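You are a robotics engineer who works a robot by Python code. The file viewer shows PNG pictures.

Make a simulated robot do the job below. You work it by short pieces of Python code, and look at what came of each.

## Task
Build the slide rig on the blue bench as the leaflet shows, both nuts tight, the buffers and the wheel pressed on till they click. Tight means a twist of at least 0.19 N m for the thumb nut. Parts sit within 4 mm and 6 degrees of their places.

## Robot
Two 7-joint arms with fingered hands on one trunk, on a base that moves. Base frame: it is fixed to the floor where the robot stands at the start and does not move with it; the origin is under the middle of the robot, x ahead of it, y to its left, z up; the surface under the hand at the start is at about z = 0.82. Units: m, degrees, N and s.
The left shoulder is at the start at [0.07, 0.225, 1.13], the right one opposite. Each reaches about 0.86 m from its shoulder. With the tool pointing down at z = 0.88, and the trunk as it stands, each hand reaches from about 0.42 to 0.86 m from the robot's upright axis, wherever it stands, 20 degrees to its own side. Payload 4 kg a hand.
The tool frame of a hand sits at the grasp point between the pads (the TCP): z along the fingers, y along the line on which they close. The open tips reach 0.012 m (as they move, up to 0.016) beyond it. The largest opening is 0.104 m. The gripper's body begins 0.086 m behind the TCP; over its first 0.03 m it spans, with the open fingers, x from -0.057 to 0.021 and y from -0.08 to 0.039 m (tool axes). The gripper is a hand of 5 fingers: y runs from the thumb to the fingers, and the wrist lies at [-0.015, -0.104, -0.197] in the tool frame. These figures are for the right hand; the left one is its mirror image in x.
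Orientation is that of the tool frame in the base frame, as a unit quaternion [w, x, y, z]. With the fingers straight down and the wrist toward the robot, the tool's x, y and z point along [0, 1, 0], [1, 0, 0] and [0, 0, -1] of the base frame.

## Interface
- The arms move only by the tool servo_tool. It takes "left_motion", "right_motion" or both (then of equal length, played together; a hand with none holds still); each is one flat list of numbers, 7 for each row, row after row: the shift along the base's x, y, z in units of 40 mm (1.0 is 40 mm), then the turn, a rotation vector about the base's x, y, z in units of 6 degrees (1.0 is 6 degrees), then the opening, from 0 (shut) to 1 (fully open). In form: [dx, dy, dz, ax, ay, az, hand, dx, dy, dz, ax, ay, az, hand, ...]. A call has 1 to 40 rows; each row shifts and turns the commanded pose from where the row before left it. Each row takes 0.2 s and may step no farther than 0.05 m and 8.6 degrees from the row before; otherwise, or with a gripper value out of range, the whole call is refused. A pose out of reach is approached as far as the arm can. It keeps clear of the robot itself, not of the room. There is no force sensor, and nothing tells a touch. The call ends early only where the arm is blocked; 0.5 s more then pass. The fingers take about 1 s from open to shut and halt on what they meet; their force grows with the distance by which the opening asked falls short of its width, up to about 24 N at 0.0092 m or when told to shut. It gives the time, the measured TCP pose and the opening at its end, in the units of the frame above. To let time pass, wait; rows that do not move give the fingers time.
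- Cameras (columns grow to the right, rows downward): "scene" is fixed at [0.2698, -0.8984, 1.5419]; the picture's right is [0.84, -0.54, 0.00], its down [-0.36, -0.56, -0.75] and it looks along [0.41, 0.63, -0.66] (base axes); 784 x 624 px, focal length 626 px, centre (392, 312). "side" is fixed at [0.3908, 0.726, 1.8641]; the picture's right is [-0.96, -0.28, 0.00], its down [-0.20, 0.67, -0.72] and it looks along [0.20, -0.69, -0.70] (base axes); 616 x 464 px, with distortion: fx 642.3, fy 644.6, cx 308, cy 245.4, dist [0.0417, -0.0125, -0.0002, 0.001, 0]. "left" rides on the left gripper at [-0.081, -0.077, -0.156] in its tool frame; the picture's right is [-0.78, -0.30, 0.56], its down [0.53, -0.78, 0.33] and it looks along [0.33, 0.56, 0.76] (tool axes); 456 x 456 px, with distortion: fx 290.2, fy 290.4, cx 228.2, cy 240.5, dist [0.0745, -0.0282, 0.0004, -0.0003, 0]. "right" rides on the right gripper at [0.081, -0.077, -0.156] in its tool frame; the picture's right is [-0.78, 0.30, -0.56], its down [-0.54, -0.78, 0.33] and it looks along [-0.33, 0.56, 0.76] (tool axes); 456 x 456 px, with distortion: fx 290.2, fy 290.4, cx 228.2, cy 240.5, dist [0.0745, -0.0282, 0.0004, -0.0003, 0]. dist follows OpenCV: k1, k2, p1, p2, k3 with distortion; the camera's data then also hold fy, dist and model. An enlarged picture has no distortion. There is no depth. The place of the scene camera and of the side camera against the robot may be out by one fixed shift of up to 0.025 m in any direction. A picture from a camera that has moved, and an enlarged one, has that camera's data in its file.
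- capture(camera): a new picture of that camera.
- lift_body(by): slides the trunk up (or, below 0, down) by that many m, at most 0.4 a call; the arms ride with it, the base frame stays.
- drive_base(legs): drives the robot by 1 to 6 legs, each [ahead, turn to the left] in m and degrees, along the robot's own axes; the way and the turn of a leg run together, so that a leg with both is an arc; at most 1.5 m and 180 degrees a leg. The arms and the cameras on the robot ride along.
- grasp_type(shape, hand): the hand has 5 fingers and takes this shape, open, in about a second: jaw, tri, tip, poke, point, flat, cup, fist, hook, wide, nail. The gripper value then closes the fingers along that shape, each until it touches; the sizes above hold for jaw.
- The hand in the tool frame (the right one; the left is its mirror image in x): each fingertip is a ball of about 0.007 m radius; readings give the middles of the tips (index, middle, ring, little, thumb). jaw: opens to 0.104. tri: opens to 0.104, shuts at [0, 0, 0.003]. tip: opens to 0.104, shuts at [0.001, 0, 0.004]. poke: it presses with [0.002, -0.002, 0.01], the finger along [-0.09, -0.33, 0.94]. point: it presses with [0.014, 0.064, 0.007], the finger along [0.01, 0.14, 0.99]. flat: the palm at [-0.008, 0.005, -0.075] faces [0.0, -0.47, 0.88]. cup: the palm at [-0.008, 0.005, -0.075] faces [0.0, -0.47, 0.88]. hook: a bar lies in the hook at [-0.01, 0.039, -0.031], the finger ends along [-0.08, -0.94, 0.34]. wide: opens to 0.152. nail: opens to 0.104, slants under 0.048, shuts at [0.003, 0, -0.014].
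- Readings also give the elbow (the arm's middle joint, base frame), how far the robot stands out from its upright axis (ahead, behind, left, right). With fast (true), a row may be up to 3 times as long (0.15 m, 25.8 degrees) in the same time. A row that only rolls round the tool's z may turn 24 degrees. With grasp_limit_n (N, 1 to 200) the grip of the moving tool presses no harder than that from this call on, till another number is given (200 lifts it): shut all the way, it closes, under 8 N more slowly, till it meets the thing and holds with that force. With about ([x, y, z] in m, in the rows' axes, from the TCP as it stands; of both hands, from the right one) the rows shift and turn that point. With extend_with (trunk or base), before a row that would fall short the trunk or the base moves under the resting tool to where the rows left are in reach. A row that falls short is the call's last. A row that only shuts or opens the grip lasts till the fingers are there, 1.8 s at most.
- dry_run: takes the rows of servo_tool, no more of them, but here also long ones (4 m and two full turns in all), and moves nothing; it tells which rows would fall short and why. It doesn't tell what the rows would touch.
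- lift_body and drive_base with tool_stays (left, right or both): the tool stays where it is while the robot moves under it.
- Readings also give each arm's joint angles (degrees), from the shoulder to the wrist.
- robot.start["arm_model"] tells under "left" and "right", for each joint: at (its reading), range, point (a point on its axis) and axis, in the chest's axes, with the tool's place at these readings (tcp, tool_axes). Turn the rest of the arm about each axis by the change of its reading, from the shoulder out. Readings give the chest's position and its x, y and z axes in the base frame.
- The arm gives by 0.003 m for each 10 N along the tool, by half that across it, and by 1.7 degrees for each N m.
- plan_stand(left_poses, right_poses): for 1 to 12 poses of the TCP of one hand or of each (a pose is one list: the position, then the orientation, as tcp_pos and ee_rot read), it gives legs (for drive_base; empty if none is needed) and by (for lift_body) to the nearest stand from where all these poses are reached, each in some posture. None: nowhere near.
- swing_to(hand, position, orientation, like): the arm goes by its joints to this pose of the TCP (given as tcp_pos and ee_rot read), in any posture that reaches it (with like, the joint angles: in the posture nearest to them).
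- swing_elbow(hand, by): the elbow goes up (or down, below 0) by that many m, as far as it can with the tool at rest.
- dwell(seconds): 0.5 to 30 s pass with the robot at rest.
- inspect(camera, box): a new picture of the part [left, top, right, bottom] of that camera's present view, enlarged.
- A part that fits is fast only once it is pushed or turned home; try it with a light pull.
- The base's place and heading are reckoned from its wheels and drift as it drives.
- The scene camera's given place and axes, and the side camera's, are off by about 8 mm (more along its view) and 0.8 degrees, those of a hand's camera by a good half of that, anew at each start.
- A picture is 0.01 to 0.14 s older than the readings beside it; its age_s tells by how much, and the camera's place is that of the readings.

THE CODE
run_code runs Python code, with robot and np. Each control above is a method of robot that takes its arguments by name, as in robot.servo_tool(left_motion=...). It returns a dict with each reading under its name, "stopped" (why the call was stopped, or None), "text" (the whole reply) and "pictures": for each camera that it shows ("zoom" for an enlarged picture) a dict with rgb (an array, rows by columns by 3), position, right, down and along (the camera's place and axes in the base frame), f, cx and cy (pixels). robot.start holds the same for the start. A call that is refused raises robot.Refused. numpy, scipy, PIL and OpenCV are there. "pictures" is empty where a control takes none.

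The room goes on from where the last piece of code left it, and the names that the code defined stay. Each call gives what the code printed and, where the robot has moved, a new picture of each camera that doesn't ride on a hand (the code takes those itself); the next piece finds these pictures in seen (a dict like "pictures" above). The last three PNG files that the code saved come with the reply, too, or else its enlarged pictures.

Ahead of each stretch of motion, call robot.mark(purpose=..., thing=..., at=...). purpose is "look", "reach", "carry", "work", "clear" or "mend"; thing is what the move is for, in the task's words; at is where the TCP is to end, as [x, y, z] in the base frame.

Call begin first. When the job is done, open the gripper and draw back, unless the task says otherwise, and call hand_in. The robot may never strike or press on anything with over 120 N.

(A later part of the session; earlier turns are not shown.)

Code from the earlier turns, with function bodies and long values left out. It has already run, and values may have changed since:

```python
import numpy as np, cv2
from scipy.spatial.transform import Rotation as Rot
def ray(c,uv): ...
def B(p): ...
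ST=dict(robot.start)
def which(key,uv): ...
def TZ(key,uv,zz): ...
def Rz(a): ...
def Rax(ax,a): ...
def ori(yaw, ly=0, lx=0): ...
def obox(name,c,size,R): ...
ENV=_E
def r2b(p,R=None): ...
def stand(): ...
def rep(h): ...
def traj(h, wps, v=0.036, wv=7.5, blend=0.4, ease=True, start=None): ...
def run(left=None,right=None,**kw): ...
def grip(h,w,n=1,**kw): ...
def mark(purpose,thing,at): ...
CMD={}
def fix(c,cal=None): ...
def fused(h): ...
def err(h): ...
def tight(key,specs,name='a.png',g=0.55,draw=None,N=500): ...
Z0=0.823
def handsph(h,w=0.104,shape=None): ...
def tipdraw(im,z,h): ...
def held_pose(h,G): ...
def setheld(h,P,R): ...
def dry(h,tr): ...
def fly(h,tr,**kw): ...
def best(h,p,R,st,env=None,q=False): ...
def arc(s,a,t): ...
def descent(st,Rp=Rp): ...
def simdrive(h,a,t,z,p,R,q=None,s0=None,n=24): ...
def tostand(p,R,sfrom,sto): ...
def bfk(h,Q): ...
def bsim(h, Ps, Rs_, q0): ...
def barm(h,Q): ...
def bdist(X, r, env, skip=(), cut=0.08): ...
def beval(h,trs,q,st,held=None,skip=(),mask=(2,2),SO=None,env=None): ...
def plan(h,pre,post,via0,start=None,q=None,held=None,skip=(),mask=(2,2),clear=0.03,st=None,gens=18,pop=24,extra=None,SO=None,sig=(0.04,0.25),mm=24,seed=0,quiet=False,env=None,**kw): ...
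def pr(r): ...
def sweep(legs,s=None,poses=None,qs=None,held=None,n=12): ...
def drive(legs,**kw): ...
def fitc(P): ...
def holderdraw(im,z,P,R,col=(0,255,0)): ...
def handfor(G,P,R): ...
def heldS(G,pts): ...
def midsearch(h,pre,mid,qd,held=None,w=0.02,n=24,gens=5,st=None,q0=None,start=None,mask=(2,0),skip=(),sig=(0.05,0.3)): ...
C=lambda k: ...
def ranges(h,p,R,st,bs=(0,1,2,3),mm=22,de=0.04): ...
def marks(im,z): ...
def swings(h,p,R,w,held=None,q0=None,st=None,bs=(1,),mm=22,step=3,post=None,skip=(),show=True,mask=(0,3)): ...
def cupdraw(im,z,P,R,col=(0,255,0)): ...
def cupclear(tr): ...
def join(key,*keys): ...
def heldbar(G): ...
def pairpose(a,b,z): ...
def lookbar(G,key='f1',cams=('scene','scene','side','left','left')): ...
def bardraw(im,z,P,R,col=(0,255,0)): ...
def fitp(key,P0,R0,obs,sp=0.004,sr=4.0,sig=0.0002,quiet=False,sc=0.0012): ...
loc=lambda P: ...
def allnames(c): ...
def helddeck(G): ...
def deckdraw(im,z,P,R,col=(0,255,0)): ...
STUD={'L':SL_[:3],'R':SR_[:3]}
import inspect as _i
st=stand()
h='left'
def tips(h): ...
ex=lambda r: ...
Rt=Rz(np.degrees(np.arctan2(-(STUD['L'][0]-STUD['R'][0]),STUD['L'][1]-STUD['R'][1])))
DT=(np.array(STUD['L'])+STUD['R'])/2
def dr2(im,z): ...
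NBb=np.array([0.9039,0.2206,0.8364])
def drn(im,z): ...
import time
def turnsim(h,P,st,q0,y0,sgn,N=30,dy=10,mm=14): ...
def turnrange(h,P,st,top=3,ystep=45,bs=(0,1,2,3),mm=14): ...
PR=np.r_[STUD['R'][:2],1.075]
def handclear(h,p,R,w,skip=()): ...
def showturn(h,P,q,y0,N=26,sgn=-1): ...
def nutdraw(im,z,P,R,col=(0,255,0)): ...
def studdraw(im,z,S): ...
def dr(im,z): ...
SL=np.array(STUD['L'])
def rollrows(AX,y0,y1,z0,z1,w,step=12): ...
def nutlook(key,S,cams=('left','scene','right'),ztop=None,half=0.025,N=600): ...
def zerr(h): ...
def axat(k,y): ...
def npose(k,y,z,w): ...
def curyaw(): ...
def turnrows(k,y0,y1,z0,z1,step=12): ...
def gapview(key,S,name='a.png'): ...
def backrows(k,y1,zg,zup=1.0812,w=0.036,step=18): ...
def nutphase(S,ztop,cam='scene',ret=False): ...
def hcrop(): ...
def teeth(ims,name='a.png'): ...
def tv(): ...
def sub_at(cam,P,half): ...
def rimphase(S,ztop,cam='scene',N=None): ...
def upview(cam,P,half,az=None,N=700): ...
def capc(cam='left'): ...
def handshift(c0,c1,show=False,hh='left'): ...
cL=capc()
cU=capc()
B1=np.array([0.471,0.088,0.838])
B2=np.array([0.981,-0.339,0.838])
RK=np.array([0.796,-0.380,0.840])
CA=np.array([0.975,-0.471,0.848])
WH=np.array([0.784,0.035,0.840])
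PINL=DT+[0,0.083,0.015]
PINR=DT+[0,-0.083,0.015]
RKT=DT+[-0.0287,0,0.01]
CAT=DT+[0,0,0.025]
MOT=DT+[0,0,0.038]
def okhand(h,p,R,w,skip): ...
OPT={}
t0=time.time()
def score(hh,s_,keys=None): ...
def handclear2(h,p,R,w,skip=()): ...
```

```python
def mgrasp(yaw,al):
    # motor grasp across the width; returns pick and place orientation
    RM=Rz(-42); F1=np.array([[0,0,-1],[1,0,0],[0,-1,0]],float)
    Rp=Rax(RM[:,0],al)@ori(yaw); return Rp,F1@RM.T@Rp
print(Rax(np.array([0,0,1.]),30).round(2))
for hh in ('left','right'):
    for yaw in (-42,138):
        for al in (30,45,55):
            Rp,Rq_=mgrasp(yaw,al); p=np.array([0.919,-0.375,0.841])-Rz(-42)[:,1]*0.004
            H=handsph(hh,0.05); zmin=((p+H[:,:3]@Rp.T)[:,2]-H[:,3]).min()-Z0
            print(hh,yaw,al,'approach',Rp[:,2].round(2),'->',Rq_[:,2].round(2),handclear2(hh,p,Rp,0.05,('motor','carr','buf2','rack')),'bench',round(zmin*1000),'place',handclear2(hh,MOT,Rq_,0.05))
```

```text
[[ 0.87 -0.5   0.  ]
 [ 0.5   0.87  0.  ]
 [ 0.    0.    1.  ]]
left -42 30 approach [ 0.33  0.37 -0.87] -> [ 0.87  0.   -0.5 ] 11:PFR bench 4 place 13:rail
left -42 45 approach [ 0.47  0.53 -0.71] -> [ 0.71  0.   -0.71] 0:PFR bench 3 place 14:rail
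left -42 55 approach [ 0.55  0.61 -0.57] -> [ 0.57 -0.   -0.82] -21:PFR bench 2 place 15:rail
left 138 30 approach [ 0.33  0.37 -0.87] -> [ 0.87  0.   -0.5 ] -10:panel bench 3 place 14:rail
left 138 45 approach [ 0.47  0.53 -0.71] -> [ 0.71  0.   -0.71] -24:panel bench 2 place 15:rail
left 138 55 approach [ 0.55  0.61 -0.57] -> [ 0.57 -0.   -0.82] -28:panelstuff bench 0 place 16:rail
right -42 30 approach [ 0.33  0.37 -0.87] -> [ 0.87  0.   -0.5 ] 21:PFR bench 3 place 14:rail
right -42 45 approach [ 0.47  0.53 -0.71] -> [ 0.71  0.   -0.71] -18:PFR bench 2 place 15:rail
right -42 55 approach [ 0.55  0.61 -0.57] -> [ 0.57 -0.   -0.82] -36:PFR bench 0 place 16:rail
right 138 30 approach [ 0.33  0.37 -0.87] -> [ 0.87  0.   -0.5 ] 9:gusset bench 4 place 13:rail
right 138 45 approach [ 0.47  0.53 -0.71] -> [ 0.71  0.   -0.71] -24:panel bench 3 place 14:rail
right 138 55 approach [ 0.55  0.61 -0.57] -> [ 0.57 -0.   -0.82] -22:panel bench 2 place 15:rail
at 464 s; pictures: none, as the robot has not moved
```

```python
MOp=np.array([0.919,-0.375,0.850])
for hh in ('left','right'):
    print(hh,'motor',[(y,ly,lx,handclear2(hh,MOp,ori(y,ly,lx),0.034,('motor','carr','buf2'))) for y in (48,-132) for ly,lx in ((0,0),(-10,0),(10,0),(0,10),(0,-10))])
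FO={'left':{'b2':[(B2,ori(0,-15,0)),(B2,ori(20,-15,5))],'rk':[(RK,ori(180,10,0)),(RK,ori(0,10,-18))],'ca':[(CA,ori(-35,0,0)),(CA,ori(-35,0,10))],'mo':[(MOp,ori(48))]},
    'right':{'b2':[(B2,ori(30,0,12)),(B2,ori(60,0,15)),(B2,ori(-30,-15,0))],'rk':[(RK,ori(180,0,0)),(RK,ori(0,10,0))],'ca':[(CA,ori(-35,0,0)),(CA,ori(-35,0,10))],'mo':[(MOp,ori(48))]}}
t0=time.time(); RES=[]
for hh in ('left','right'):
    for u in (0.25,):
        for v in np.arange(-0.55,0.06,0.1):
            for hd in (-75,-50,-25,0,25,50):
                for cz in (1.2,1.3,1.4):
                    s_=(u,v,hd,cz); sc={}
                    for k,o in FO[hh].items():
                        sc[k]=round(float(max(best(hh,p,R,s_) for p,R in o)),1)
                        if sc[k]<0.2: break
                    else: RES.append((min(sc.values()),hh,tuple(np.round(s_,2).tolist()),sc))
RES.sort(key=lambda r:-r[0])
for hh in ('left','right'):
    for r in [r for r in RES if r[1]==hh][:14]: print(r)
print(time.time()-t0)
```

```text
left motor [(48, 0, 0, '38:legR'), (48, -10, 0, '29:gusset'), (48, 10, 0, '28:legR'), (48, 0, 10, '27:panel'), (48, 0, -10, '27:legR'), (-132, 0, 0, '8:shelf'), (-132, -10, 0, '-9:shelf'), (-132, 10, 0, '-11:wall'), (-132, 0, 10, '-9:shelf'), (-132, 0, -10, '-15:leaflet')]
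right motor [(48, 0, 0, '52:legR'), (48, -10, 0, '40:panel'), (48, 10, 0, '48:legR'), (48, 0, 10, '50:PFR'), (48, 0, -10, '47:legR'), (-132, 0, 0, '-5:wall'), (-132, -10, 0, '-20:shelf'), (-132, 10, 0, '-25:wall'), (-132, 0, 10, '-26:shelf'), (-132, 0, -10, '15:wall')]
(1.3, 'left', (0.25, -0.55, -50.0, 1.2), {'b2': 1.6, 'rk': 1.5, 'ca': 1.4, 'mo': 1.3})
(1.3, 'left', (0.25, -0.55, -50.0, 1.4), {'b2': 1.7, 'rk': 1.8, 'ca': 1.4, 'mo': 1.3})
(1.3, 'left', (0.25, -0.45, -75.0, 1.3), {'b2': 1.4, 'rk': 1.9, 'ca': 1.6, 'mo': 1.3})
(1.3, 'left', (0.25, -0.35, -75.0, 1.2), {'b2': 1.4, 'rk': 1.5, 'ca': 1.3, 'mo': 1.3})
(1.2, 'left', (0.25, -0.55, -50.0, 1.3), {'b2': 1.5, 'rk': 1.5, 'ca': 1.2, 'mo': 1.3})
(1.2, 'left', (0.25, -0.55, -25.0, 1.4), {'b2': 1.5, 'rk': 1.3, 'ca': 1.4, 'mo': 1.2})
(1.2, 'left', (0.25, -0.45, -75.0, 1.2), {'b2': 1.3, 'rk': 1.4, 'ca': 1.2, 'mo': 1.2})
(1.2, 'left', (0.25, -0.45, -50.0, 1.4), {'b2': 1.4, 'rk': 1.6, 'ca': 1.2, 'mo': 1.3})
(1.2, 'left', (0.25, -0.35, -75.0, 1.3), {'b2': 1.4, 'rk': 1.4, 'ca': 1.2, 'mo': 1.5})
(1.2, 'left', (0.25, -0.35, -75.0, 1.4), {'b2': 1.6, 'rk': 1.8, 'ca': 1.2, 'mo': 1.4})
(1.2, 'left', (0.25, -0.25, -75.0, 1.4), {'b2': 1.4, 'rk': 1.5, 'ca': 1.2, 'mo': 1.5})
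(1.1, 'left', (0.25, -0.55, -75.0, 1.2), {'b2': 1.2, 'rk': 1.3, 'ca': 1.3, 'mo': 1.1})
(1.1, 'left', (0.25, -0.55, -25.0, 1.3), {'b2': 1.4, 'rk': 1.1, 'ca': 1.2, 'mo': 1.2})
(1.1, 'left', (0.25, -0.45, -75.0, 1.4), {'b2': 1.6, 'rk': 1.9, 'ca': 1.6, 'mo': 1.1})
(1.0, 'right', (0.25, -0.55, 50.0, 1.4), {'b2': 1.1, 'rk': 1.0, 'ca': 1.2, 'mo': 1.2})
(1.0, 'right', (0.25, -0.45, 25.0, 1.2), {'b2': 1.2, 'rk': 1.0, 'ca': 1.0, 'mo': 1.2})
(1.0, 'right', (0.25, -0.45, 25.0, 1.3), {'b2': 1.2, 'rk': 1.0, 'ca': 1.2, 'mo': 1.2})
(1.0, 'right', (0.25, -0.45, 50.0, 1.4), {'b2': 1.2, 'rk': 1.0, 'ca': 1.2, 'mo': 1.2})
(1.0, 'right', (0.25, -0.35, 25.0, 1.2), {'b2': 1.2, 'rk': 1.0, 'ca': 1.1, 'mo': 1.2})
(1.0, 'right', (0.25, -0.35, 25.0, 1.3), {'b2': 1.2, 'rk': 1.0, 'ca': 1.2, 'mo': 1.2})
(1.0, 'right', (0.25, -0.35, 25.0, 1.4), {'b2': 1.0, 'rk': 1.0, 'ca': 1.5, 'mo': 1.2})
(1.0, 'right', (0.25, -0.35, 50.0, 1.3), {'b2': 1.1, 'rk': 1.0, 'ca': 1.2, 'mo': 1.2})
(1.0, 'right', (0.25, -0.35, 50.0, 1.4), {'b2': 1.4, 'rk': 1.0, 'ca': 1.4, 'mo': 1.2})
(1.0, 'right', (0.25, -0.25, 25.0, 1.2), {'b2': 1.0, 'rk': 1.0, 'ca': 1.3, 'mo': 1.2})
(1.0, 'right', (0.25, -0.25, 25.0, 1.3), {'b2': 1.0, 'rk': 1.0, 'ca': 1.4, 'mo': 1.2})
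(1.0, 'right', (0.25, -0.25, 25.0, 1.4), {'b2': 1.0, 'rk': 1.0, 'ca': 1.5, 'mo': 1.4})
(1.0, 'right', (0.25, -0.25, 50.0, 1.2), {'b2': 1.3, 'rk': 1.0, 'ca': 1.6, 'mo': 1.4})
(1.0, 'right', (0.25, -0.25, 50.0, 1.3), {'b2': 1.2, 'rk': 1.0, 'ca': 1.4, 'mo': 1.4})
8.07470154762268
at 464 s; pictures: none, as the robot has not moved
```

```python
KO={'b2':[(B2,ori(0,-15,0)),(B2,ori(20,-15,5))],'ca':[(CA,ori(-35,0,0)),(CA,ori(-35,0,10))],'mo':[(MOp,ori(48))],'rk':[(RK,ori(180,10,0)),(RK,ori(0,10,-18))],
    'rkT':[(RKT,ori(y,10,0)) for y in (0,180)],'caT':[(CAT,ori(y,0,5)) for y in (90,-90)],'pinR':[(PINR,ori(y,-15,0)) for y in (0,180,-30,150,-150)],
    'pinL':[(PINL,ori(y)) for y in (0,180,-30,30,150,-150)],'b1':[(B1,ori(y)) for y in range(-180,180,45)]}
t0=time.time(); RES=[]
for u in (0.17,0.21,0.25):
    for v in np.arange(-0.6,-0.04,0.07):
        for hd in (-90,-75,-60,-45,-30,-15):
            for cz in (1.25,1.33,1.41):
                s_=(u,v,hd,cz); sc={}
                for k,o in KO.items():
                    sc[k]=round(float(max(best('left',p,R,s_) for p,R in o)),1)
                    if sc[k]<0.6 and k!='b1': break
                else: RES.append((min(v_ for k_,v_ in sc.items() if k_!='b1'),tuple(np.round(s_,2).tolist()),sc))
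RES.sort(key=lambda r:-r[0])
for r in RES[:25]: print(r, [x[:3] for x in turnrange('left',PR,r[1],top=1)])
print(time.time()-t0)
```

```text
(1.0, (0.17, -0.6, -60.0, 1.41), {'b2': 1.0, 'ca': 1.0, 'mo': 1.2, 'rk': 1.3, 'rkT': 1.0, 'caT': 1.3, 'pinR': 1.2, 'pinL': 1.8, 'b1': -9.0}) [(180, -50, -230)]
(0.8, (0.17, -0.6, -60.0, 1.33), {'b2': 1.3, 'ca': 1.6, 'mo': 1.0, 'rk': 1.5, 'rkT': 0.8, 'caT': 1.0, 'pinR': 1.0, 'pinL': 1.6, 'b1': 0.9}) [(150, -70, -220)]
(0.8, (0.17, -0.6, -45.0, 1.33), {'b2': 1.2, 'ca': 1.6, 'mo': 0.9, 'rk': 1.3, 'rkT': 0.8, 'caT': 1.2, 'pinR': 1.0, 'pinL': 1.6, 'b1': 1.6}) [(140, -85, -225)]
(0.8, (0.17, -0.6, -45.0, 1.41), {'b2': 0.8, 'ca': 0.8, 'mo': 1.0, 'rk': 1.3, 'rkT': 1.0, 'caT': 1.4, 'pinR': 1.2, 'pinL': 1.4, 'b1': 1.5}) [(180, -70, -250)]
(0.8, (0.17, -0.6, -30.0, 1.25), {'b2': 1.1, 'ca': 1.4, 'mo': 0.8, 'rk': 0.9, 'rkT': 0.9, 'caT': 1.0, 'pinR': 1.1, 'pinL': 1.4, 'b1': 1.8}) [(170, -90, -260)]
(0.8, (0.17, -0.6, -30.0, 1.33), {'b2': 1.2, 'ca': 1.2, 'mo': 0.8, 'rk': 1.0, 'rkT': 0.9, 'caT': 1.1, 'pinR': 1.2, 'pinL': 1.4, 'b1': 1.7}) [(180, -80, -260)]
(0.8, (0.17, -0.53, -60.0, 1.41), {'b2': 1.3, 'ca': 1.3, 'mo': 1.2, 'rk': 1.3, 'rkT': 0.8, 'caT': 1.2, 'pinR': 1.0, 'pinL': 1.7, 'b1': 1.2}) [(160, -80, -240)]
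(0.8, (0.17, -0.53, -45.0, 1.41), {'b2': 1.2, 'ca': 1.2, 'mo': 1.1, 'rk': 1.2, 'rkT': 0.8, 'caT': 0.9, 'pinR': 1.0, 'pinL': 1.3, 'b1': 1.8}) [(170, -85, -255)]
(0.8, (0.21, -0.6, -60.0, 1.41), {'b2': 1.6, 'ca': 1.6, 'mo': 1.3, 'rk': 1.7, 'rkT': 0.8, 'caT': 1.2, 'pinR': 1.0, 'pinL': 1.8, 'b1': -9.0}) [(140, -65, -205)]
(0.8, (0.21, -0.6, -30.0, 1.41), {'b2': 1.2, 'ca': 1.2, 'mo': 1.0, 'rk': 1.2, 'rkT': 0.8, 'caT': 1.0, 'pinR': 1.0, 'pinL': 1.5, 'b1': 1.9}) [(170, 275, 105)]
(0.8, (0.21, -0.6, -15.0, 1.25), {'b2': 1.1, 'ca': 1.4, 'mo': 0.8, 'rk': 0.8, 'rkT': 0.9, 'caT': 0.9, 'pinR': 1.1, 'pinL': 1.0, 'b1': 2.0}) [(120, -85, -205)]
(0.8, (0.21, -0.6, -15.0, 1.33), {'b2': 1.2, 'ca': 1.2, 'mo': 0.8, 'rk': 0.9, 'rkT': 0.9, 'caT': 0.9, 'pinR': 1.1, 'pinL': 1.3, 'b1': 1.7}) [(180, -90, -270)]
(0.8, (0.21, -0.18, -60.0, 1.41), {'b2': 1.1, 'ca': 1.0, 'mo': 1.2, 'rk': 1.0, 'rkT': 1.1, 'caT': 0.8, 'pinR': 1.6, 'pinL': 0.8, 'b1': 1.8}) [(230, 230, 0)]
(0.8, (0.21, -0.11, -75.0, 1.41), {'b2': 1.1, 'ca': 1.0, 'mo': 1.2, 'rk': 1.1, 'rkT': 1.2, 'caT': 0.8, 'pinR': 1.7, 'pinL': 0.8, 'b1': 1.8}) [(270, -10, -280)]
(0.8, (0.25, -0.6, -15.0, 1.41), {'b2': 1.1, 'ca': 1.1, 'mo': 1.0, 'rk': 1.1, 'rkT': 0.8, 'caT': 0.9, 'pinR': 1.0, 'pinL': 1.4, 'b1': 2.3}) [(180, -90, -270)]
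(0.8, (0.25, -0.39, -15.0, 1.25), {'b2': 1.1, 'ca': 1.0, 'mo': 1.1, 'rk': 0.8, 'rkT': 1.0, 'caT': 0.8, 'pinR': 1.3, 'pinL': 0.8, 'b1': 1.6}) [(190, 205, 15)]
(0.8, (0.25, -0.32, -30.0, 1.41), {'b2': 1.0, 'ca': 1.0, 'mo': 1.1, 'rk': 0.9, 'rkT': 1.1, 'caT': 0.9, 'pinR': 1.6, 'pinL': 0.8, 'b1': 2.1}) [(240, -130, -370)]
(0.8, (0.25, -0.25, -30.0, 1.25), {'b2': 1.0, 'ca': 0.8, 'mo': 1.2, 'rk': 0.9, 'rkT': 1.2, 'caT': 0.8, 'pinR': 1.4, 'pinL': 0.9, 'b1': 1.0}) [(290, -160, -450)]
(0.8, (0.25, -0.18, -45.0, 1.33), {'b2': 1.1, 'ca': 0.9, 'mo': 1.3, 'rk': 0.8, 'rkT': 1.2, 'caT': 0.8, 'pinR': 1.5, 'pinL': 0.8, 'b1': 1.3}) [(260, 210, -50)]
(0.8, (0.25, -0.11, -60.0, 1.33), {'b2': 1.0, 'ca': 1.0, 'mo': 1.4, 'rk': 0.9, 'rkT': 1.2, 'caT': 0.8, 'pinR': 1.6, 'pinL': 0.8, 'b1': 1.2}) [(230, 200, -30)]
(0.7, (0.17, -0.6, -60.0, 1.25), {'b2': 1.4, 'ca': 1.6, 'mo': 1.2, 'rk': 1.5, 'rkT': 0.7, 'caT': 0.7, 'pinR': 1.0, 'pinL': 1.6, 'b1': 1.0}) [(140, -75, -215)]
(0.7, (0.17, -0.6, -45.0, 1.25), {'b2': 1.1, 'ca': 1.4, 'mo': 1.0, 'rk': 1.3, 'rkT': 0.7, 'caT': 0.9, 'pinR': 0.9, 'pinL': 1.4, 'b1': 1.6}) [(140, -90, -230)]
(0.7, (0.17, -0.53, -75.0, 1.41), {'b2': 1.3, 'ca': 1.2, 'mo': 1.3, 'rk': 1.2, 'rkT': 0.9, 'caT': 0.7, 'pinR': 1.1, 'pinL': 1.7, 'b1': -9.0}) [(170, -60, -230)]
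(0.7, (0.17, -0.53, -30.0, 1.25), {'b2': 1.2, 'ca': 1.4, 'mo': 0.9, 'rk': 0.9, 'rkT': 0.8, 'caT': 0.7, 'pinR': 1.1, 'pinL': 1.3, 'b1': 1.8}) [(150, 265, 115)]
(0.7, (0.17, -0.53, -30.0, 1.33), {'b2': 1.1, 'ca': 1.3, 'mo': 0.9, 'rk': 0.9, 'rkT': 0.9, 'caT': 0.7, 'pinR': 1.1, 'pinL': 1.4, 'b1': 2.1}) [(160, 265, 105)]
51.392679929733276
at 464 s; pictures: none, as the robot has not moved
```

```python
st=stand(); print(st); RES=[]
for a in (0.18,0.21,0.24,0.27):
    for t in (0,-8,-16,-24):
        for cz in (1.355,1.40,1.435):
            s_=arc(st,a,t); s_=(s_[0],s_[1],s_[2],cz)
            sc={k:round(float(max(best('left',p,R,s_) for p,R in o)),1) for k,o in KO.items()}
            RES.append((min(sc.values())+0.02*sum(sc.values()),(a,t),tuple(np.round(s_,3).tolist()),sc))
RES.sort(key=lambda r:-r[0])
for r in RES[:14]: print(r[1:], [x[:5] for x in turnrange('left',PR,r[2],top=1,bs=(1,))])
```

```text
(np.float64(0.12475691608340382), np.float64(0.06550240700900117), np.float64(-55.40463835156046), np.float64(1.3539))
((0.21, -8), (0.232, -0.115, -63.405, 1.4), {'b2': 1.1, 'ca': 1.0, 'mo': 1.0, 'rk': 1.0, 'rkT': 1.3, 'caT': 0.9, 'pinR': 1.7, 'pinL': 0.9, 'b1': 1.7}) [(240, -30, -270, -90, (100, 1))]
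((0.24, 0), (0.261, -0.132, -55.405, 1.4), {'b2': 0.9, 'ca': 0.9, 'mo': 1.2, 'rk': 1.0, 'rkT': 1.3, 'caT': 0.9, 'pinR': 1.7, 'pinL': 0.9, 'b1': 1.8}) [(220, 325, 105, 135, (100, 1))]
((0.27, 0), (0.278, -0.157, -55.405, 1.435), {'b2': 1.0, 'ca': 1.0, 'mo': 1.3, 'rk': 1.1, 'rkT': 1.2, 'caT': 1.0, 'pinR': 1.7, 'pinL': 0.8, 'b1': 1.9}) [(250, -40, -290, -180, (100, 1))]
((0.24, -8), (0.247, -0.141, -63.405, 1.435), {'b2': 1.1, 'ca': 1.0, 'mo': 1.1, 'rk': 1.1, 'rkT': 1.2, 'caT': 0.9, 'pinR': 1.7, 'pinL': 0.8, 'b1': 1.8}) [(250, 325, 75, 135, (100, 1))]
((0.21, -8), (0.232, -0.115, -63.405, 1.355), {'b2': 1.1, 'ca': 1.2, 'mo': 1.3, 'rk': 0.9, 'rkT': 1.2, 'caT': 0.8, 'pinR': 1.6, 'pinL': 0.8, 'b1': 1.5}) [(220, 335, 115, 135, (100, 1))]
((0.21, 0), (0.244, -0.107, -55.405, 1.355), {'b2': 0.9, 'ca': 0.9, 'mo': 1.1, 'rk': 0.9, 'rkT': 1.4, 'caT': 0.8, 'pinR': 1.6, 'pinL': 1.0, 'b1': 1.3}) [(210, -25, -235, -45, (100, 1))]
((0.24, -16), (0.232, -0.148, -71.405, 1.435), {'b2': 1.2, 'ca': 1.2, 'mo': 1.3, 'rk': 1.2, 'rkT': 1.0, 'caT': 0.9, 'pinR': 1.5, 'pinL': 0.7, 'b1': 1.8}) [(190, -80, -270, -180, (100, 1))]
((0.24, -8), (0.247, -0.141, -63.405, 1.4), {'b2': 1.1, 'ca': 1.3, 'mo': 1.3, 'rk': 1.1, 'rkT': 1.1, 'caT': 0.8, 'pinR': 1.6, 'pinL': 0.7, 'b1': 1.7}) [(250, -35, -285, -135, (110, 1))]
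((0.21, -16), (0.218, -0.122, -71.405, 1.4), {'b2': 1.2, 'ca': 1.2, 'mo': 1.3, 'rk': 1.1, 'rkT': 1.1, 'caT': 0.8, 'pinR': 1.6, 'pinL': 0.7, 'b1': 1.6}) [(210, 290, 80, 90, (110, 1))]
((0.18, -24), (0.193, -0.099, -79.405, 1.4), {'b2': 1.0, 'ca': 0.9, 'mo': 1.1, 'rk': 1.1, 'rkT': 1.2, 'caT': 0.7, 'pinR': 1.6, 'pinL': 0.9, 'b1': 1.8}) [(270, 0, -270, -180, (110, 1))]
((0.18, -8), (0.216, -0.089, -63.405, 1.355), {'b2': 1.1, 'ca': 1.1, 'mo': 1.0, 'rk': 0.9, 'rkT': 1.4, 'caT': 0.7, 'pinR': 1.6, 'pinL': 1.0, 'b1': 1.4}) [(210, -20, -230, -180, (100, 1))]
((0.18, -16), (0.205, -0.095, -71.405, 1.355), {'b2': 1.2, 'ca': 1.1, 'mo': 1.2, 'rk': 0.9, 'rkT': 1.2, 'caT': 0.7, 'pinR': 1.5, 'pinL': 0.8, 'b1': 1.6}) [(220, -20, -240, -180, (100, 1))]
((0.21, -24), (0.205, -0.127, -79.405, 1.4), {'b2': 1.0, 'ca': 1.1, 'mo': 1.3, 'rk': 1.1, 'rkT': 1.0, 'caT': 0.7, 'pinR': 1.5, 'pinL': 0.7, 'b1': 1.7}) [(190, 265, 75, 135, (110, 1))]
((0.24, 0), (0.261, -0.132, -55.405, 1.355), {'b2': 1.1, 'ca': 0.8, 'mo': 1.3, 'rk': 0.9, 'rkT': 1.2, 'caT': 0.9, 'pinR': 1.7, 'pinL': 0.7, 'b1': 1.4}) [(220, -30, -250, -180, (100, 1))]
at 464 s; pictures: none, as the robot has not moved
```

```python
S2=arc(st,0.21,-8)+(1.40,); st=stand()
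p0,R0_=r2b(*CMD[h]); NB2=NBb+[-0.0012,-0.0004,0]; NG=Z0+0.0118
SR=np.array(STUD['R'])
pd_,Rd3=tostand(np.r_[SR[:2],1.135],ori(-32),S2,st); print('pre-drive',pd_, np.degrees(np.arctan2(Rd3[1,1],Rd3[0,1])))
print(ranges(h,np.r_[SR[:2],1.135],ori(-32),S2))
res={}
for y,sd_ in ((-30,1),(-40,2),(-20,3)):
    pg=np.r_[NB2[:2],NG]+ori(y)[:,1]*0.0012
    trA,qA=plan(h,[(p0+[0,0,0.03],ori(-210),0.038)],[(pg+[0,0,0.06],ori(y),0.038),(pg+[0,0,0.022],ori(y),0.038,0.5)],[([0.63,-0.15,1.13],ori(-150)),([0.68,0.0,1.10],ori(-95)),([0.79,0.18,1.0],ori(y-15))],skip=('nutB',),mask=(3,3),gens=28,mm=22,seed=sd_,wv=8.4)
    r=beval(h,[traj(h,[(pg,ori(y))],start=(pg+[0,0,0.022],ori(y),0.038))],qA,st)[0]; qg=r['Q'][-1]
    trB,qB=plan(h,[(pg+[0,0,0.05],ori(y),0.02)],[(pd_,Rd3,0.02)],[([0.78,0.15,1.03],ori(y)),([0.63,-0.05,1.10],ori(-25))],start=(pg,ori(y),0.02),q=qg,skip=('nutB',),mask=(3,0),gens=28,mm=22,seed=sd_)
    res[y]=(trA,qA,trB,qB,pg)
```

```text
pre-drive [ 0.5387 -0.2017  1.0889] -23.999999999999993

left plan cost 208 {'m': 5, 'mend': 5, 'hand': 31, 'arm': 80, 'body': 80, 'other': 1000, 'travel': 670, 'jump': 13, 'n': 33, 'e': 0} qend [ 165.  136. -142.   59.   63.  -46.  -33.]
left plan cost 660 {'m': -51, 'mend': -51, 'hand': 21, 'arm': 80, 'body': 49, 'other': 1000, 'travel': 665, 'jump': 15, 'n': 24, 'e': 0} qend [ 197.  177. -198.  130.  -22. -119.   34.]
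left plan cost 106 {'m': 22, 'mend': 30, 'hand': 35, 'arm': 80, 'body': 80, 'other': 1000, 'travel': 886, 'jump': 14, 'n': 34, 'e': 0} qend [  46.   81. -117.   53.   43.   24.   69.]
left plan cost 120 {'m': 22, 'mend': 22, 'hand': 21, 'arm': 80, 'body': 80, 'other': 1000, 'travel': 621, 'jump': 14, 'n': 23, 'e': 0} qend [  95.   45. -111.  130.   50.  -93.  121.]
left plan cost 209 {'m': 5, 'mend': 5, 'hand': 32, 'arm': 80, 'body': 80, 'other': 1000, 'travel': 670, 'jump': 10, 'n': 35, 'e': 0} qend [ 165.  139. -141.   63.   51.  -45.  -16.]
left plan cost 661 {'m': -52, 'mend': -52, 'hand': 21, 'arm': 80, 'body': 50, 'other': 1000, 'travel': 635, 'jump': 15, 'n': 23, 'e': 0} qend [ 197.  177. -199.  130.  -22. -119.   35.]
at 464 s; pictures: none, as the robot has not moved
```

```python
for yy in (-35,-45,-55,-70):
    print(yy,ranges(h,np.r_[SR[:2],1.075],ori(yy),S2,mm=15,bs=(1,)),'||',ranges(h,np.r_[SR[:2],1.125],ori(yy),S2,mm=15,bs=(1,)))
stU=st[:3]+(1.40,); dz=1.40-st[3]
pd_,Rd3=tostand(np.r_[SR[:2],1.125],ori(-50),S2,stU)
res={}
for y,sd_ in ((-40,2),(-40,4),(-45,5)):
    pg=np.r_[NB2[:2],NG]+ori(y)[:,1]*0.0012
    trA,qA=plan(h,[(p0+[0,0,0.03],ori(-210),0.038)],[(pg+[0,0,0.06],ori(y),0.038),(pg+[0,0,0.022],ori(y),0.038,0.5)],[([0.63,-0.15,1.13],ori(-150)),([0.68,0.0,1.10],ori(-100)),([0.79,0.18,1.0],ori(y-20))],skip=('nutB',),mask=(3,3),gens=40,mm=22,seed=sd_,wv=8.4)
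    r=beval(h,[traj(h,[(pg,ori(y))],start=(pg+[0,0,0.022],ori(y),0.038))],qA,st)[0]; qg=r['Q'][-1]
    trB,qB=plan(h,[],[(pd_,Rd3,0.02)],[([0.78,0.15,1.03],ori(y)),([0.63,-0.05,1.12],ori(-40))],start=(pg+[0,0,dz],ori(y),0.02),q=qg,st=stU,skip=('nutB',),mask=(1,0),gens=28,mm=22,seed=sd_)
    res[y,sd_]=(trA,qA,trB,qB,pg)
    print(np.array([t[0] for t in trA]).round(2)[::3].tolist())
```

```text
-35 b1 psi 80..115 best 85 m16 [67, 47, -91, 127, 32, -98, 108] || 
-45 b1 psi 59..115 best 65 m15 [39, 46, -60, 129, 20, -98, 82] || 
-55  || 
-70  || 
left plan cost 101 {'m': 22, 'mend': 31, 'hand': 35, 'arm': 80, 'body': 80, 'other': 1000, 'travel': 843, 'jump': 14, 'n': 32, 'e': 0} qend [  45.   81. -116.   53.   42.   24.   70.]
left plan cost 67 {'m': 21, 'mend': 21, 'hand': 30, 'arm': 80, 'body': 80, 'other': 1000, 'travel': 426, 'jump': 10, 'n': 23, 'e': 0} qend [ 65.  53. -80. 133.  36. -93.  89.]
[[0.61, -0.21, 1.08], [0.58, -0.19, 1.11], [0.54, -0.15, 1.13], [0.53, -0.11, 1.13], [0.59, -0.08, 1.08], [0.65, -0.05, 1.03], [0.7, 0.01, 1.01], [0.74, 0.11, 1.0], [0.77, 0.21, 0.99], [0.84, 0.24, 0.95], [0.9, 0.22, 0.87]]
left plan cost 212 {'m': 3, 'mend': 3, 'hand': 35, 'arm': 80, 'body': 80, 'other': 1000, 'travel': 615, 'jump': 10, 'n': 31, 'e': 0} qend [ 167.  134. -144.   53.   74.  -49.  -49.]
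left plan cost 585 {'m': -44, 'mend': -44, 'hand': 30, 'arm': 80, 'body': 49, 'other': 1000, 'travel': 591, 'jump': 15, 'n': 23, 'e': 0} qend [ 193.  178. -191.  133.  -11. -110.   18.]
[[0.61, -0.21, 1.08], [0.6, -0.18, 1.12], [0.6, -0.14, 1.15], [0.6, -0.09, 1.17], [0.66, -0.01, 1.17], [0.73, 0.08, 1.17], [0.78, 0.16, 1.15], [0.8, 0.24, 1.08], [0.83, 0.3, 1.01], [0.88, 0.25, 0.93], [0.9, 0.22, 0.86]]
left plan cost 219 {'m': 2, 'mend': 2, 'hand': 34, 'arm': 80, 'body': 80, 'other': 1000, 'travel': 564, 'jump': 8, 'n': 33, 'e': 0} qend [ 168.  132. -145.   49.   79.  -51.  -57.]
left plan cost 163 {'m': 12, 'mend': 21, 'hand': 36, 'arm': 80, 'body': 80, 'other': 1000, 'travel': 644, 'jump': 12, 'n': 27, 'e': 0} qend [ 106.   47. -126.  133.   44.  -74.  111.]
[[0.61, -0.21, 1.08], [0.62, -0.22, 1.13], [0.64, -0.22, 1.16], [0.67, -0.2, 1.19], [0.72, -0.1, 1.18], [0.78, -0.01, 1.18], [0.8, 0.09, 1.15], [0.81, 0.19, 1.12], [0.82, 0.29, 1.08], [0.85, 0.27, 1.0], [0.9, 0.23, 0.91]]
at 464 s; pictures: none, as the robot has not moved
```

```python
S2=arc(st,0.185,-14)+(st[3],); print(np.round(S2,3))
print({k:round(float(max(best('left',p,R,S2) for p,R in o)),1) for k,o in KO.items()}, turnrange('left',PR,S2,top=2,bs=(1,)))
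y=-40; trA=res[-40,2][0]; pg=res[-40,2][4]
print(dry(h,trA))
mark('reach','thumb nut',pg)
fly(h,trA,skip=('nutB','nutL'),mask=(3,3)); print(ST['left_fingertips'])
def dr(im,z): nutdraw(im,z,NBb,np.eye(3)); tipdraw(im,z,h)
tight('n1',[('left',NBb+[0,0,0.01],0.04),('side',NBb+[0,0,0.01],0.04)],draw=dr,N=600)
```

```text
[  0.21   -0.098 -69.405   1.354]
{'b2': 1.2, 'ca': 1.1, 'mo': 1.2, 'rk': 0.9, 'rkT': 1.2, 'caT': 0.7, 'pinR': 1.6, 'pinL': 0.8, 'b1': 1.5} [(220, -20, -240, -180, (100, 1), [90, 60, -104, 96, 127, -70, -87]), (210, 335, 125, 135, (100, 1), [89, 47, -103, 85, 123, -94, -120])]
None
left t=470.9 tcp [0.9035 0.2181 0.8576] err mm [-0.1 -1.4  0.8] deg [ 0.    0.   -0.11] w 0.0387 q [44.6, 80.7, -115.4, 52.9, 42.1, 23.7, 69.5] el [0.642 0.287 1.297]
left reading-cmd [-0.4 -1.7  0.1] [ 0.    0.   -0.11]
[[-0.0093, 0.0255, 0.0034], [0.0088, 0.0266, 0.0043], [0.0245, -0.0069, -0.0556], [0.0361, -0.0081, -0.0622], [0.0003, -0.027, 0.003]]
at 471 s; pictures: scene, side, a.png
```

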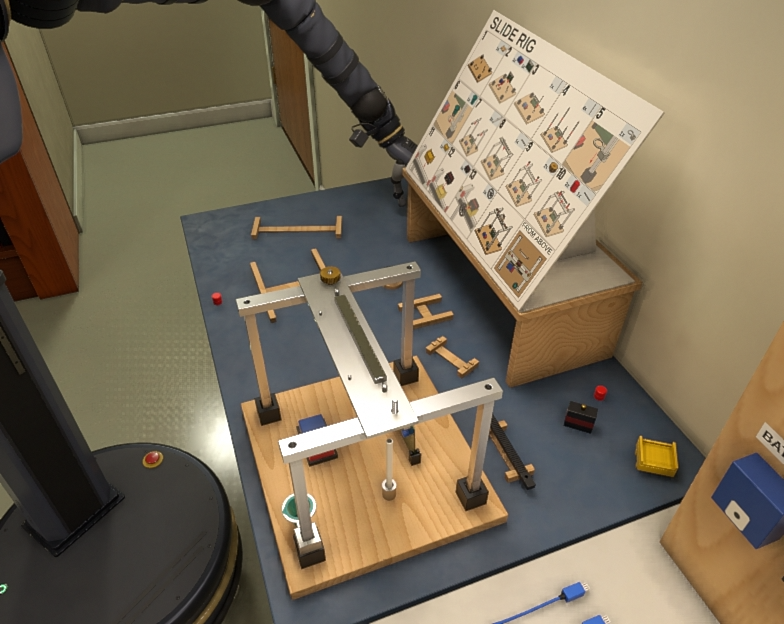

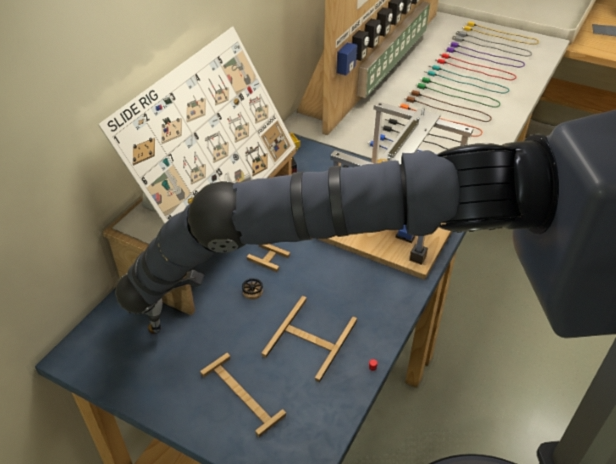

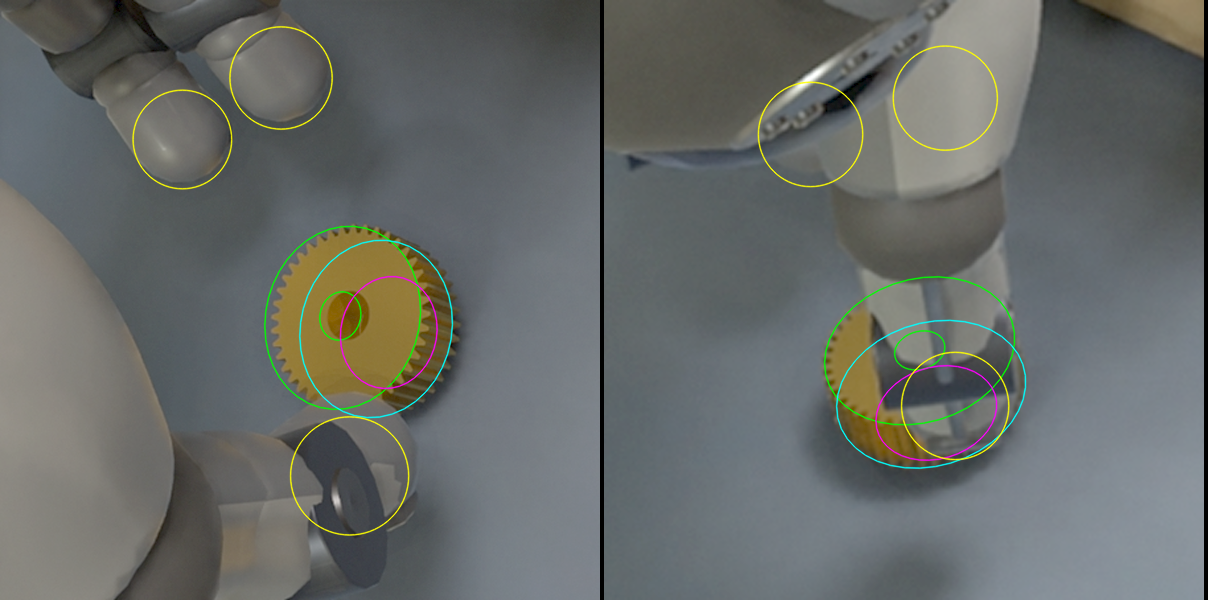

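```python
Pn=TZ('n1',(348,314),0.8366); print(Pn,(Pn-NBb).round(4))
pg=np.r_[Pn[:2],NG]-ori(y)@np.array([0.0005,-0.0012,0])
run(left=traj(h,[(pg,ori(y),0.036,0.35)])); err(h)
grip(h,0.0,grasp_limit_n=10); print(ST['left_fingertips'])
tight('n2',[('left',NBb,0.03),('side',NBb,0.03)],draw=dr,N=600)
ENV.pop('nutB'); st=stand(); S2=arc(st,0.185,-14)+(st[3],)
pd_,Rd3=tostand(np.r_[SR[:2],1.118],ori(-32),S2,st); print(pd_)
p0,R0_=r2b(*CMD[h])
trB,qB=plan(h,[(p0+[0,0,0.05],R0_,0.0)],[(pd_,Rd3,0.0)],[([0.78,0.15,1.03],ori(y)),([0.63,-0.05,1.11],ori(-30))],mask=(3,0),gens=35,mm=22,seed=1)
print(np.array([t[0] for t in trB]).round(2)[::2].tolist())
sweep([(0.185,-14)],qs={'left':qB})
```

```text
[0.9026 0.2199 0.8366] [-0.0013 -0.0007  0.0002]
left t=471.9 tcp [0.9035 0.2187 0.8346] err mm [ 0.3 -0.1 -0.2] deg [-0.1  -0.06 -0.11] w 0.0371 q [39.7, 76.3, -114.4, 47.2, 46.8, 26.2, 67.7] el [0.64  0.267 1.275]
left reading-cmd (bench axes) [[0.3, -0.1, -0.2], [-0.7, -1.6, 0.7], [-0.3, -0.5, -0.2]] mean [-0.2 -0.7  0.1]
left t=473.2 tcp [0.9036 0.2186 0.8345] err mm [ 0.3 -0.2 -0.3] deg [-0.1  -0.06 -0.11] w 0.0175 q [39.7, 76.3, -114.3, 47.3, 46.9, 26.2, 67.7] el [0.64  0.267 1.275]
[[-0.009, 0.0095, 0.0041], [0.0094, 0.0149, 0.0039], [0.0246, -0.0075, -0.0553], [0.0366, -0.0078, -0.0605], [0.0, -0.0197, 0.0036]]
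[ 0.5892 -0.1683  1.118 ]
left plan cost 65 {'m': 22, 'mend': 22, 'hand': 31, 'arm': 80, 'body': 80, 'other': 1000, 'travel': 532, 'jump': 12, 'n': 22, 'e': 0} qend [ 102.   55. -112.  132.   53.  -93.  116.]
[[0.9, 0.22, 0.84], [0.89, 0.22, 0.89], [0.85, 0.22, 0.95], [0.8, 0.22, 1.0], [0.77, 0.17, 1.02], [0.74, 0.1, 1.02], [0.72, 0.04, 1.03], [0.69, -0.03, 1.03], [0.67, -0.1, 1.04], [0.63, -0.14, 1.08], [0.59, -0.17, 1.11]]
sweep {'left': (31, 'nutL', np.float64(0.17)), 'right': (536, 'barL', np.float64(1.0))} [  0.21   -0.098 -69.41 ]
at 473 s; pictures: scene, side, a.png
```

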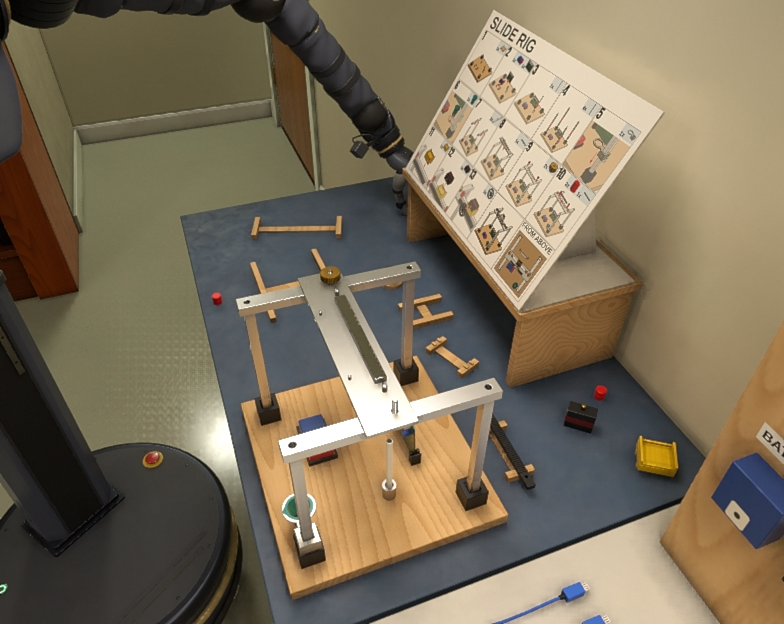

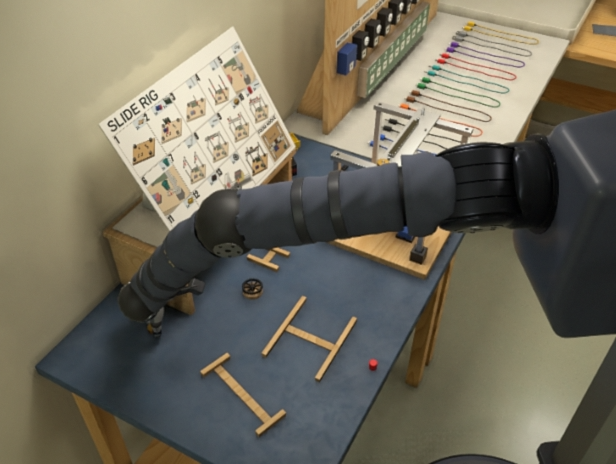

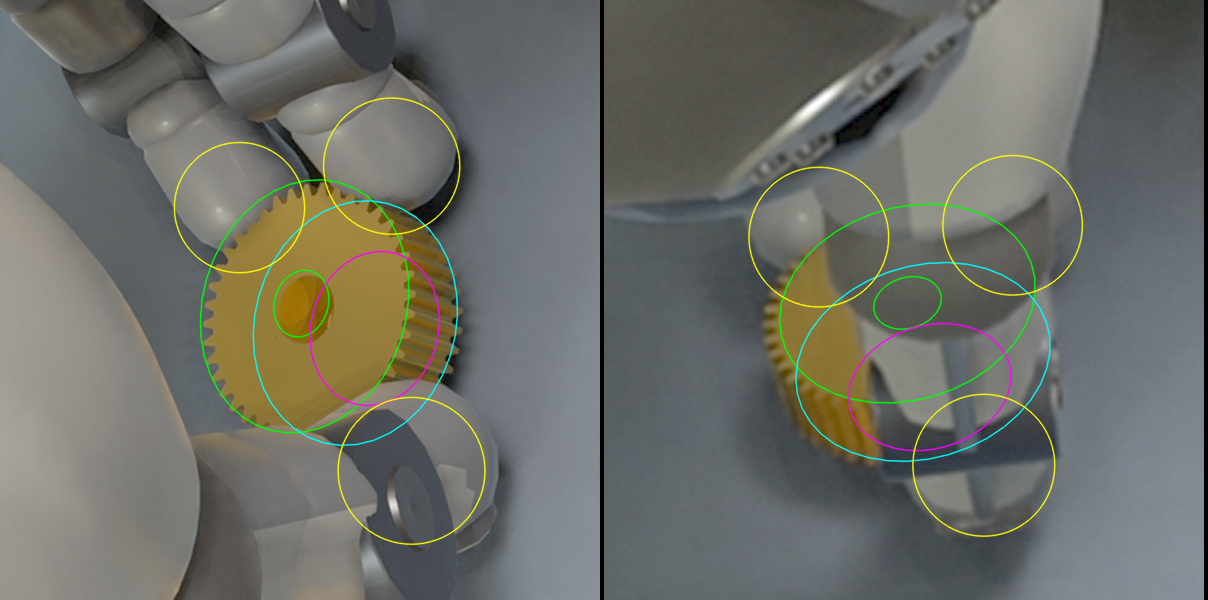

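```python
Pn=TZ('n2',(305,308),0.8366); e_,R_=fused(h); pt,Rt_=r2b(e_.mean(0),R_); print(Pn, (Rt_.T@(Pn-pt)).round(4))
z,uv=which('n2',(305,308)); 
def toolpt(key,uv,tz):
    # point in the tool frame on the plane z=tz, from the hand camera alone
    z,u=which(key,uv); cf=fix(z); c=B(cf['position']); d=B(cf['position']+ray(cf,u))-c
    pt,Rt_=r2b(np.array(ST[h+'_tcp_pos']),Rot.from_quat(np.roll(ST[h+'_ee_rot'],-1)).as_matrix())
    c=Rt_.T@(c-pt); d=Rt_.T@d; return c+d*(tz-c[2])/d[2], c
print(toolpt('n2',(305,308),-0.002))
print('index',toolpt('n2',(388,150),0.004)[0].round(4),'middle',toolpt('n2',(222,192),0.004)[0].round(4),'thumb',toolpt('n2',(420,455),0.003)[0].round(4))
```

```text
[0.903  0.2208 0.8366] [ 0.0025 -0.0021 -0.0019]
(array([ 0.0014, -0.0018, -0.002 ]), array([-0.0811, -0.0768, -0.1548]))
index [-0.0103  0.0116  0.004 ] middle [0.0099 0.0181 0.004 ] thumb [-0.0027 -0.0187  0.003 ]
at 473 s; pictures: none, as the robot has not moved
```

```python
mark('mend','thumb nut',pg)
p0,R0_=r2b(*CMD[h]); pg=p0+R0_@np.array([0.0024,-0.0006,0])
run(left=[(p0,R0_,0.030),(pg,R0_,0.030),(pg,R0_,0.030)])
grip(h,0.0,grasp_limit_n=7); print(ST['left_fingertips'])
tight('n2',[('left',NBb,0.03),('side',NBb,0.03)],draw=dr,N=600)
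```

```text
left t=474.8 tcp [0.9041 0.2199 0.8342] err mm [-0.3 -1.  -0.6] deg [-0.1  -0.06 -0.11] w 0.0290 q [39.4, 76.0, -114.5, 46.4, 46.8, 26.8, 68.1] el [0.641 0.271 1.27 ]
left t=476.1 tcp [0.9043 0.2196 0.8344] err mm [-0.1 -1.4 -0.4] deg [-0.1  -0.06 -0.11] w 0.0170 q [39.4, 76.0, -114.5, 46.3, 46.8, 26.8, 68.2] el [0.642 0.268 1.274]
[[-0.0087, 0.0139, 0.0042], [0.0089, 0.0151, 0.0044], [0.0243, -0.0072, -0.0582], [0.0367, -0.0076, -0.0653], [-0.0008, -0.0177, 0.0028]]
at 476 s; pictures: scene, side, a.png
```

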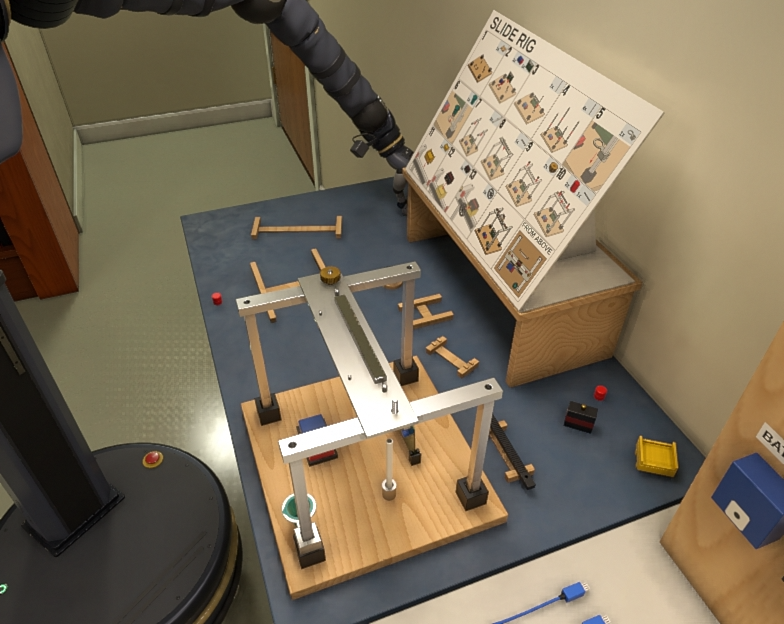

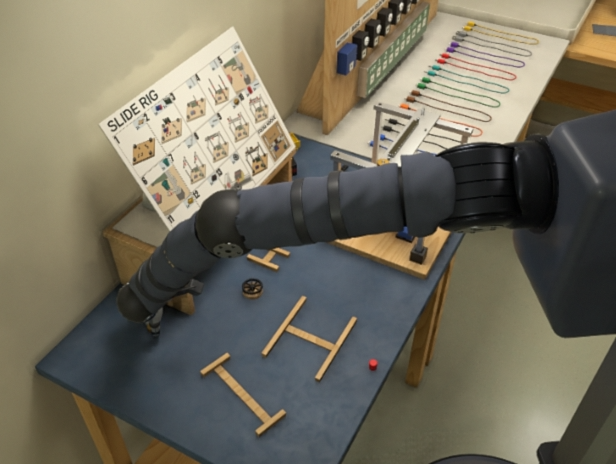

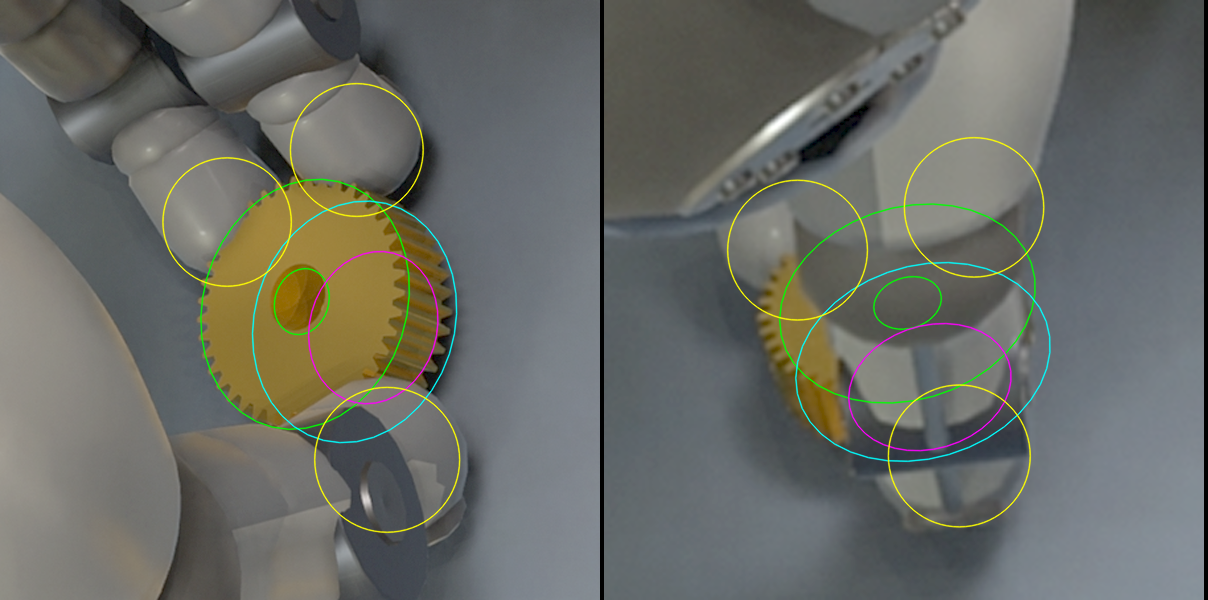

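```python
Pn=TZ('n2',(298,297),0.8366); G=setheld(h,np.array(Pn),np.eye(3)); print(G[1].T@-G[0])
p0,R0_=r2b(*CMD[h])
trB,qB=plan(h,[(p0+[0,0,0.05],R0_,0.0)],[(pd_,Rd3,0.0)],[([0.78,0.15,1.03],ori(y)),([0.63,-0.05,1.11],ori(-30))],mask=(3,0),gens=35,mm=22,seed=1)
mark('carry','thumb nut',np.r_[SR[:2],1.076])
fly(h,trB,mask=(3,0)); ft=ST['left_fingertips']; print(ft)
assert abs(ft[0][1]-ft[1][1])<0.005 and ST['left_grip_width']>0.013
sweep([(0.185,-14)])
drive([(0.185,-14)]); rep(h); print(ST['left_fingertips'])
Ph,Rh=held_pose(h,G)
def dr(im,z): nutdraw(im,z,Ph,Rh); studdraw(im,z,SR); deckdraw(im,z,DT,Rt)
tight('n3',[(c_,SR+[0,0,0.016],0.04) for c_ in ('left','scene','right')],draw=dr,N=600)
```

```text
[-0.0005  0.0004 -0.0018]
left plan cost 66 {'m': 22, 'mend': 22, 'hand': 31, 'arm': 80, 'body': 80, 'other': 1000, 'travel': 539, 'jump': 12, 'n': 22, 'e': 0} qend [ 101.   55. -111.  132.   53.  -93.  116.]
left t=481.0 tcp [ 0.5885 -0.1687  1.1188] err mm [-0.7 -0.4  0.8] deg [ 0.24 -0.09 -0.17] w 0.0182 q [101.1, 54.9, -110.1, 131.5, 53.9, -93.6, 115.7] el [0.676 0.116 1.38 ]
left reading-cmd [-0.7 -1.3  1. ] [ 0.24 -0.1  -0.17]
[[-0.0093, 0.0133, 0.0045], [0.0081, 0.0149, 0.0044], [0.0251, -0.0055, -0.0654], [0.0365, -0.0052, -0.0701], [-0.0008, -0.0177, 0.0028]]
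sweep {'left': (33, 'nutL', np.float64(0.17)), 'right': (535, 'barL', np.float64(1.0))} [  0.21   -0.098 -69.41 ]
None
[  0.2106  -0.0965 -69.6952   1.3506]
left t=483.1 tcp [ 0.602  -0.4412  1.119 ] err mm [-0.3 -0.6 -0. ] deg [0. 0. 0.] w 0.0182 q [101.0, 55.1, -110.0, 131.7, 53.7, -93.5, 115.7] el [ 0.76  -0.185  1.384]
[[-0.0093, 0.0133, 0.0045], [0.0081, 0.0149, 0.0044], [0.0251, -0.0055, -0.0654], [0.0365, -0.0052, -0.0701], [-0.0008, -0.0177, 0.0028]]
at 483 s; pictures: scene, side, a.png
```

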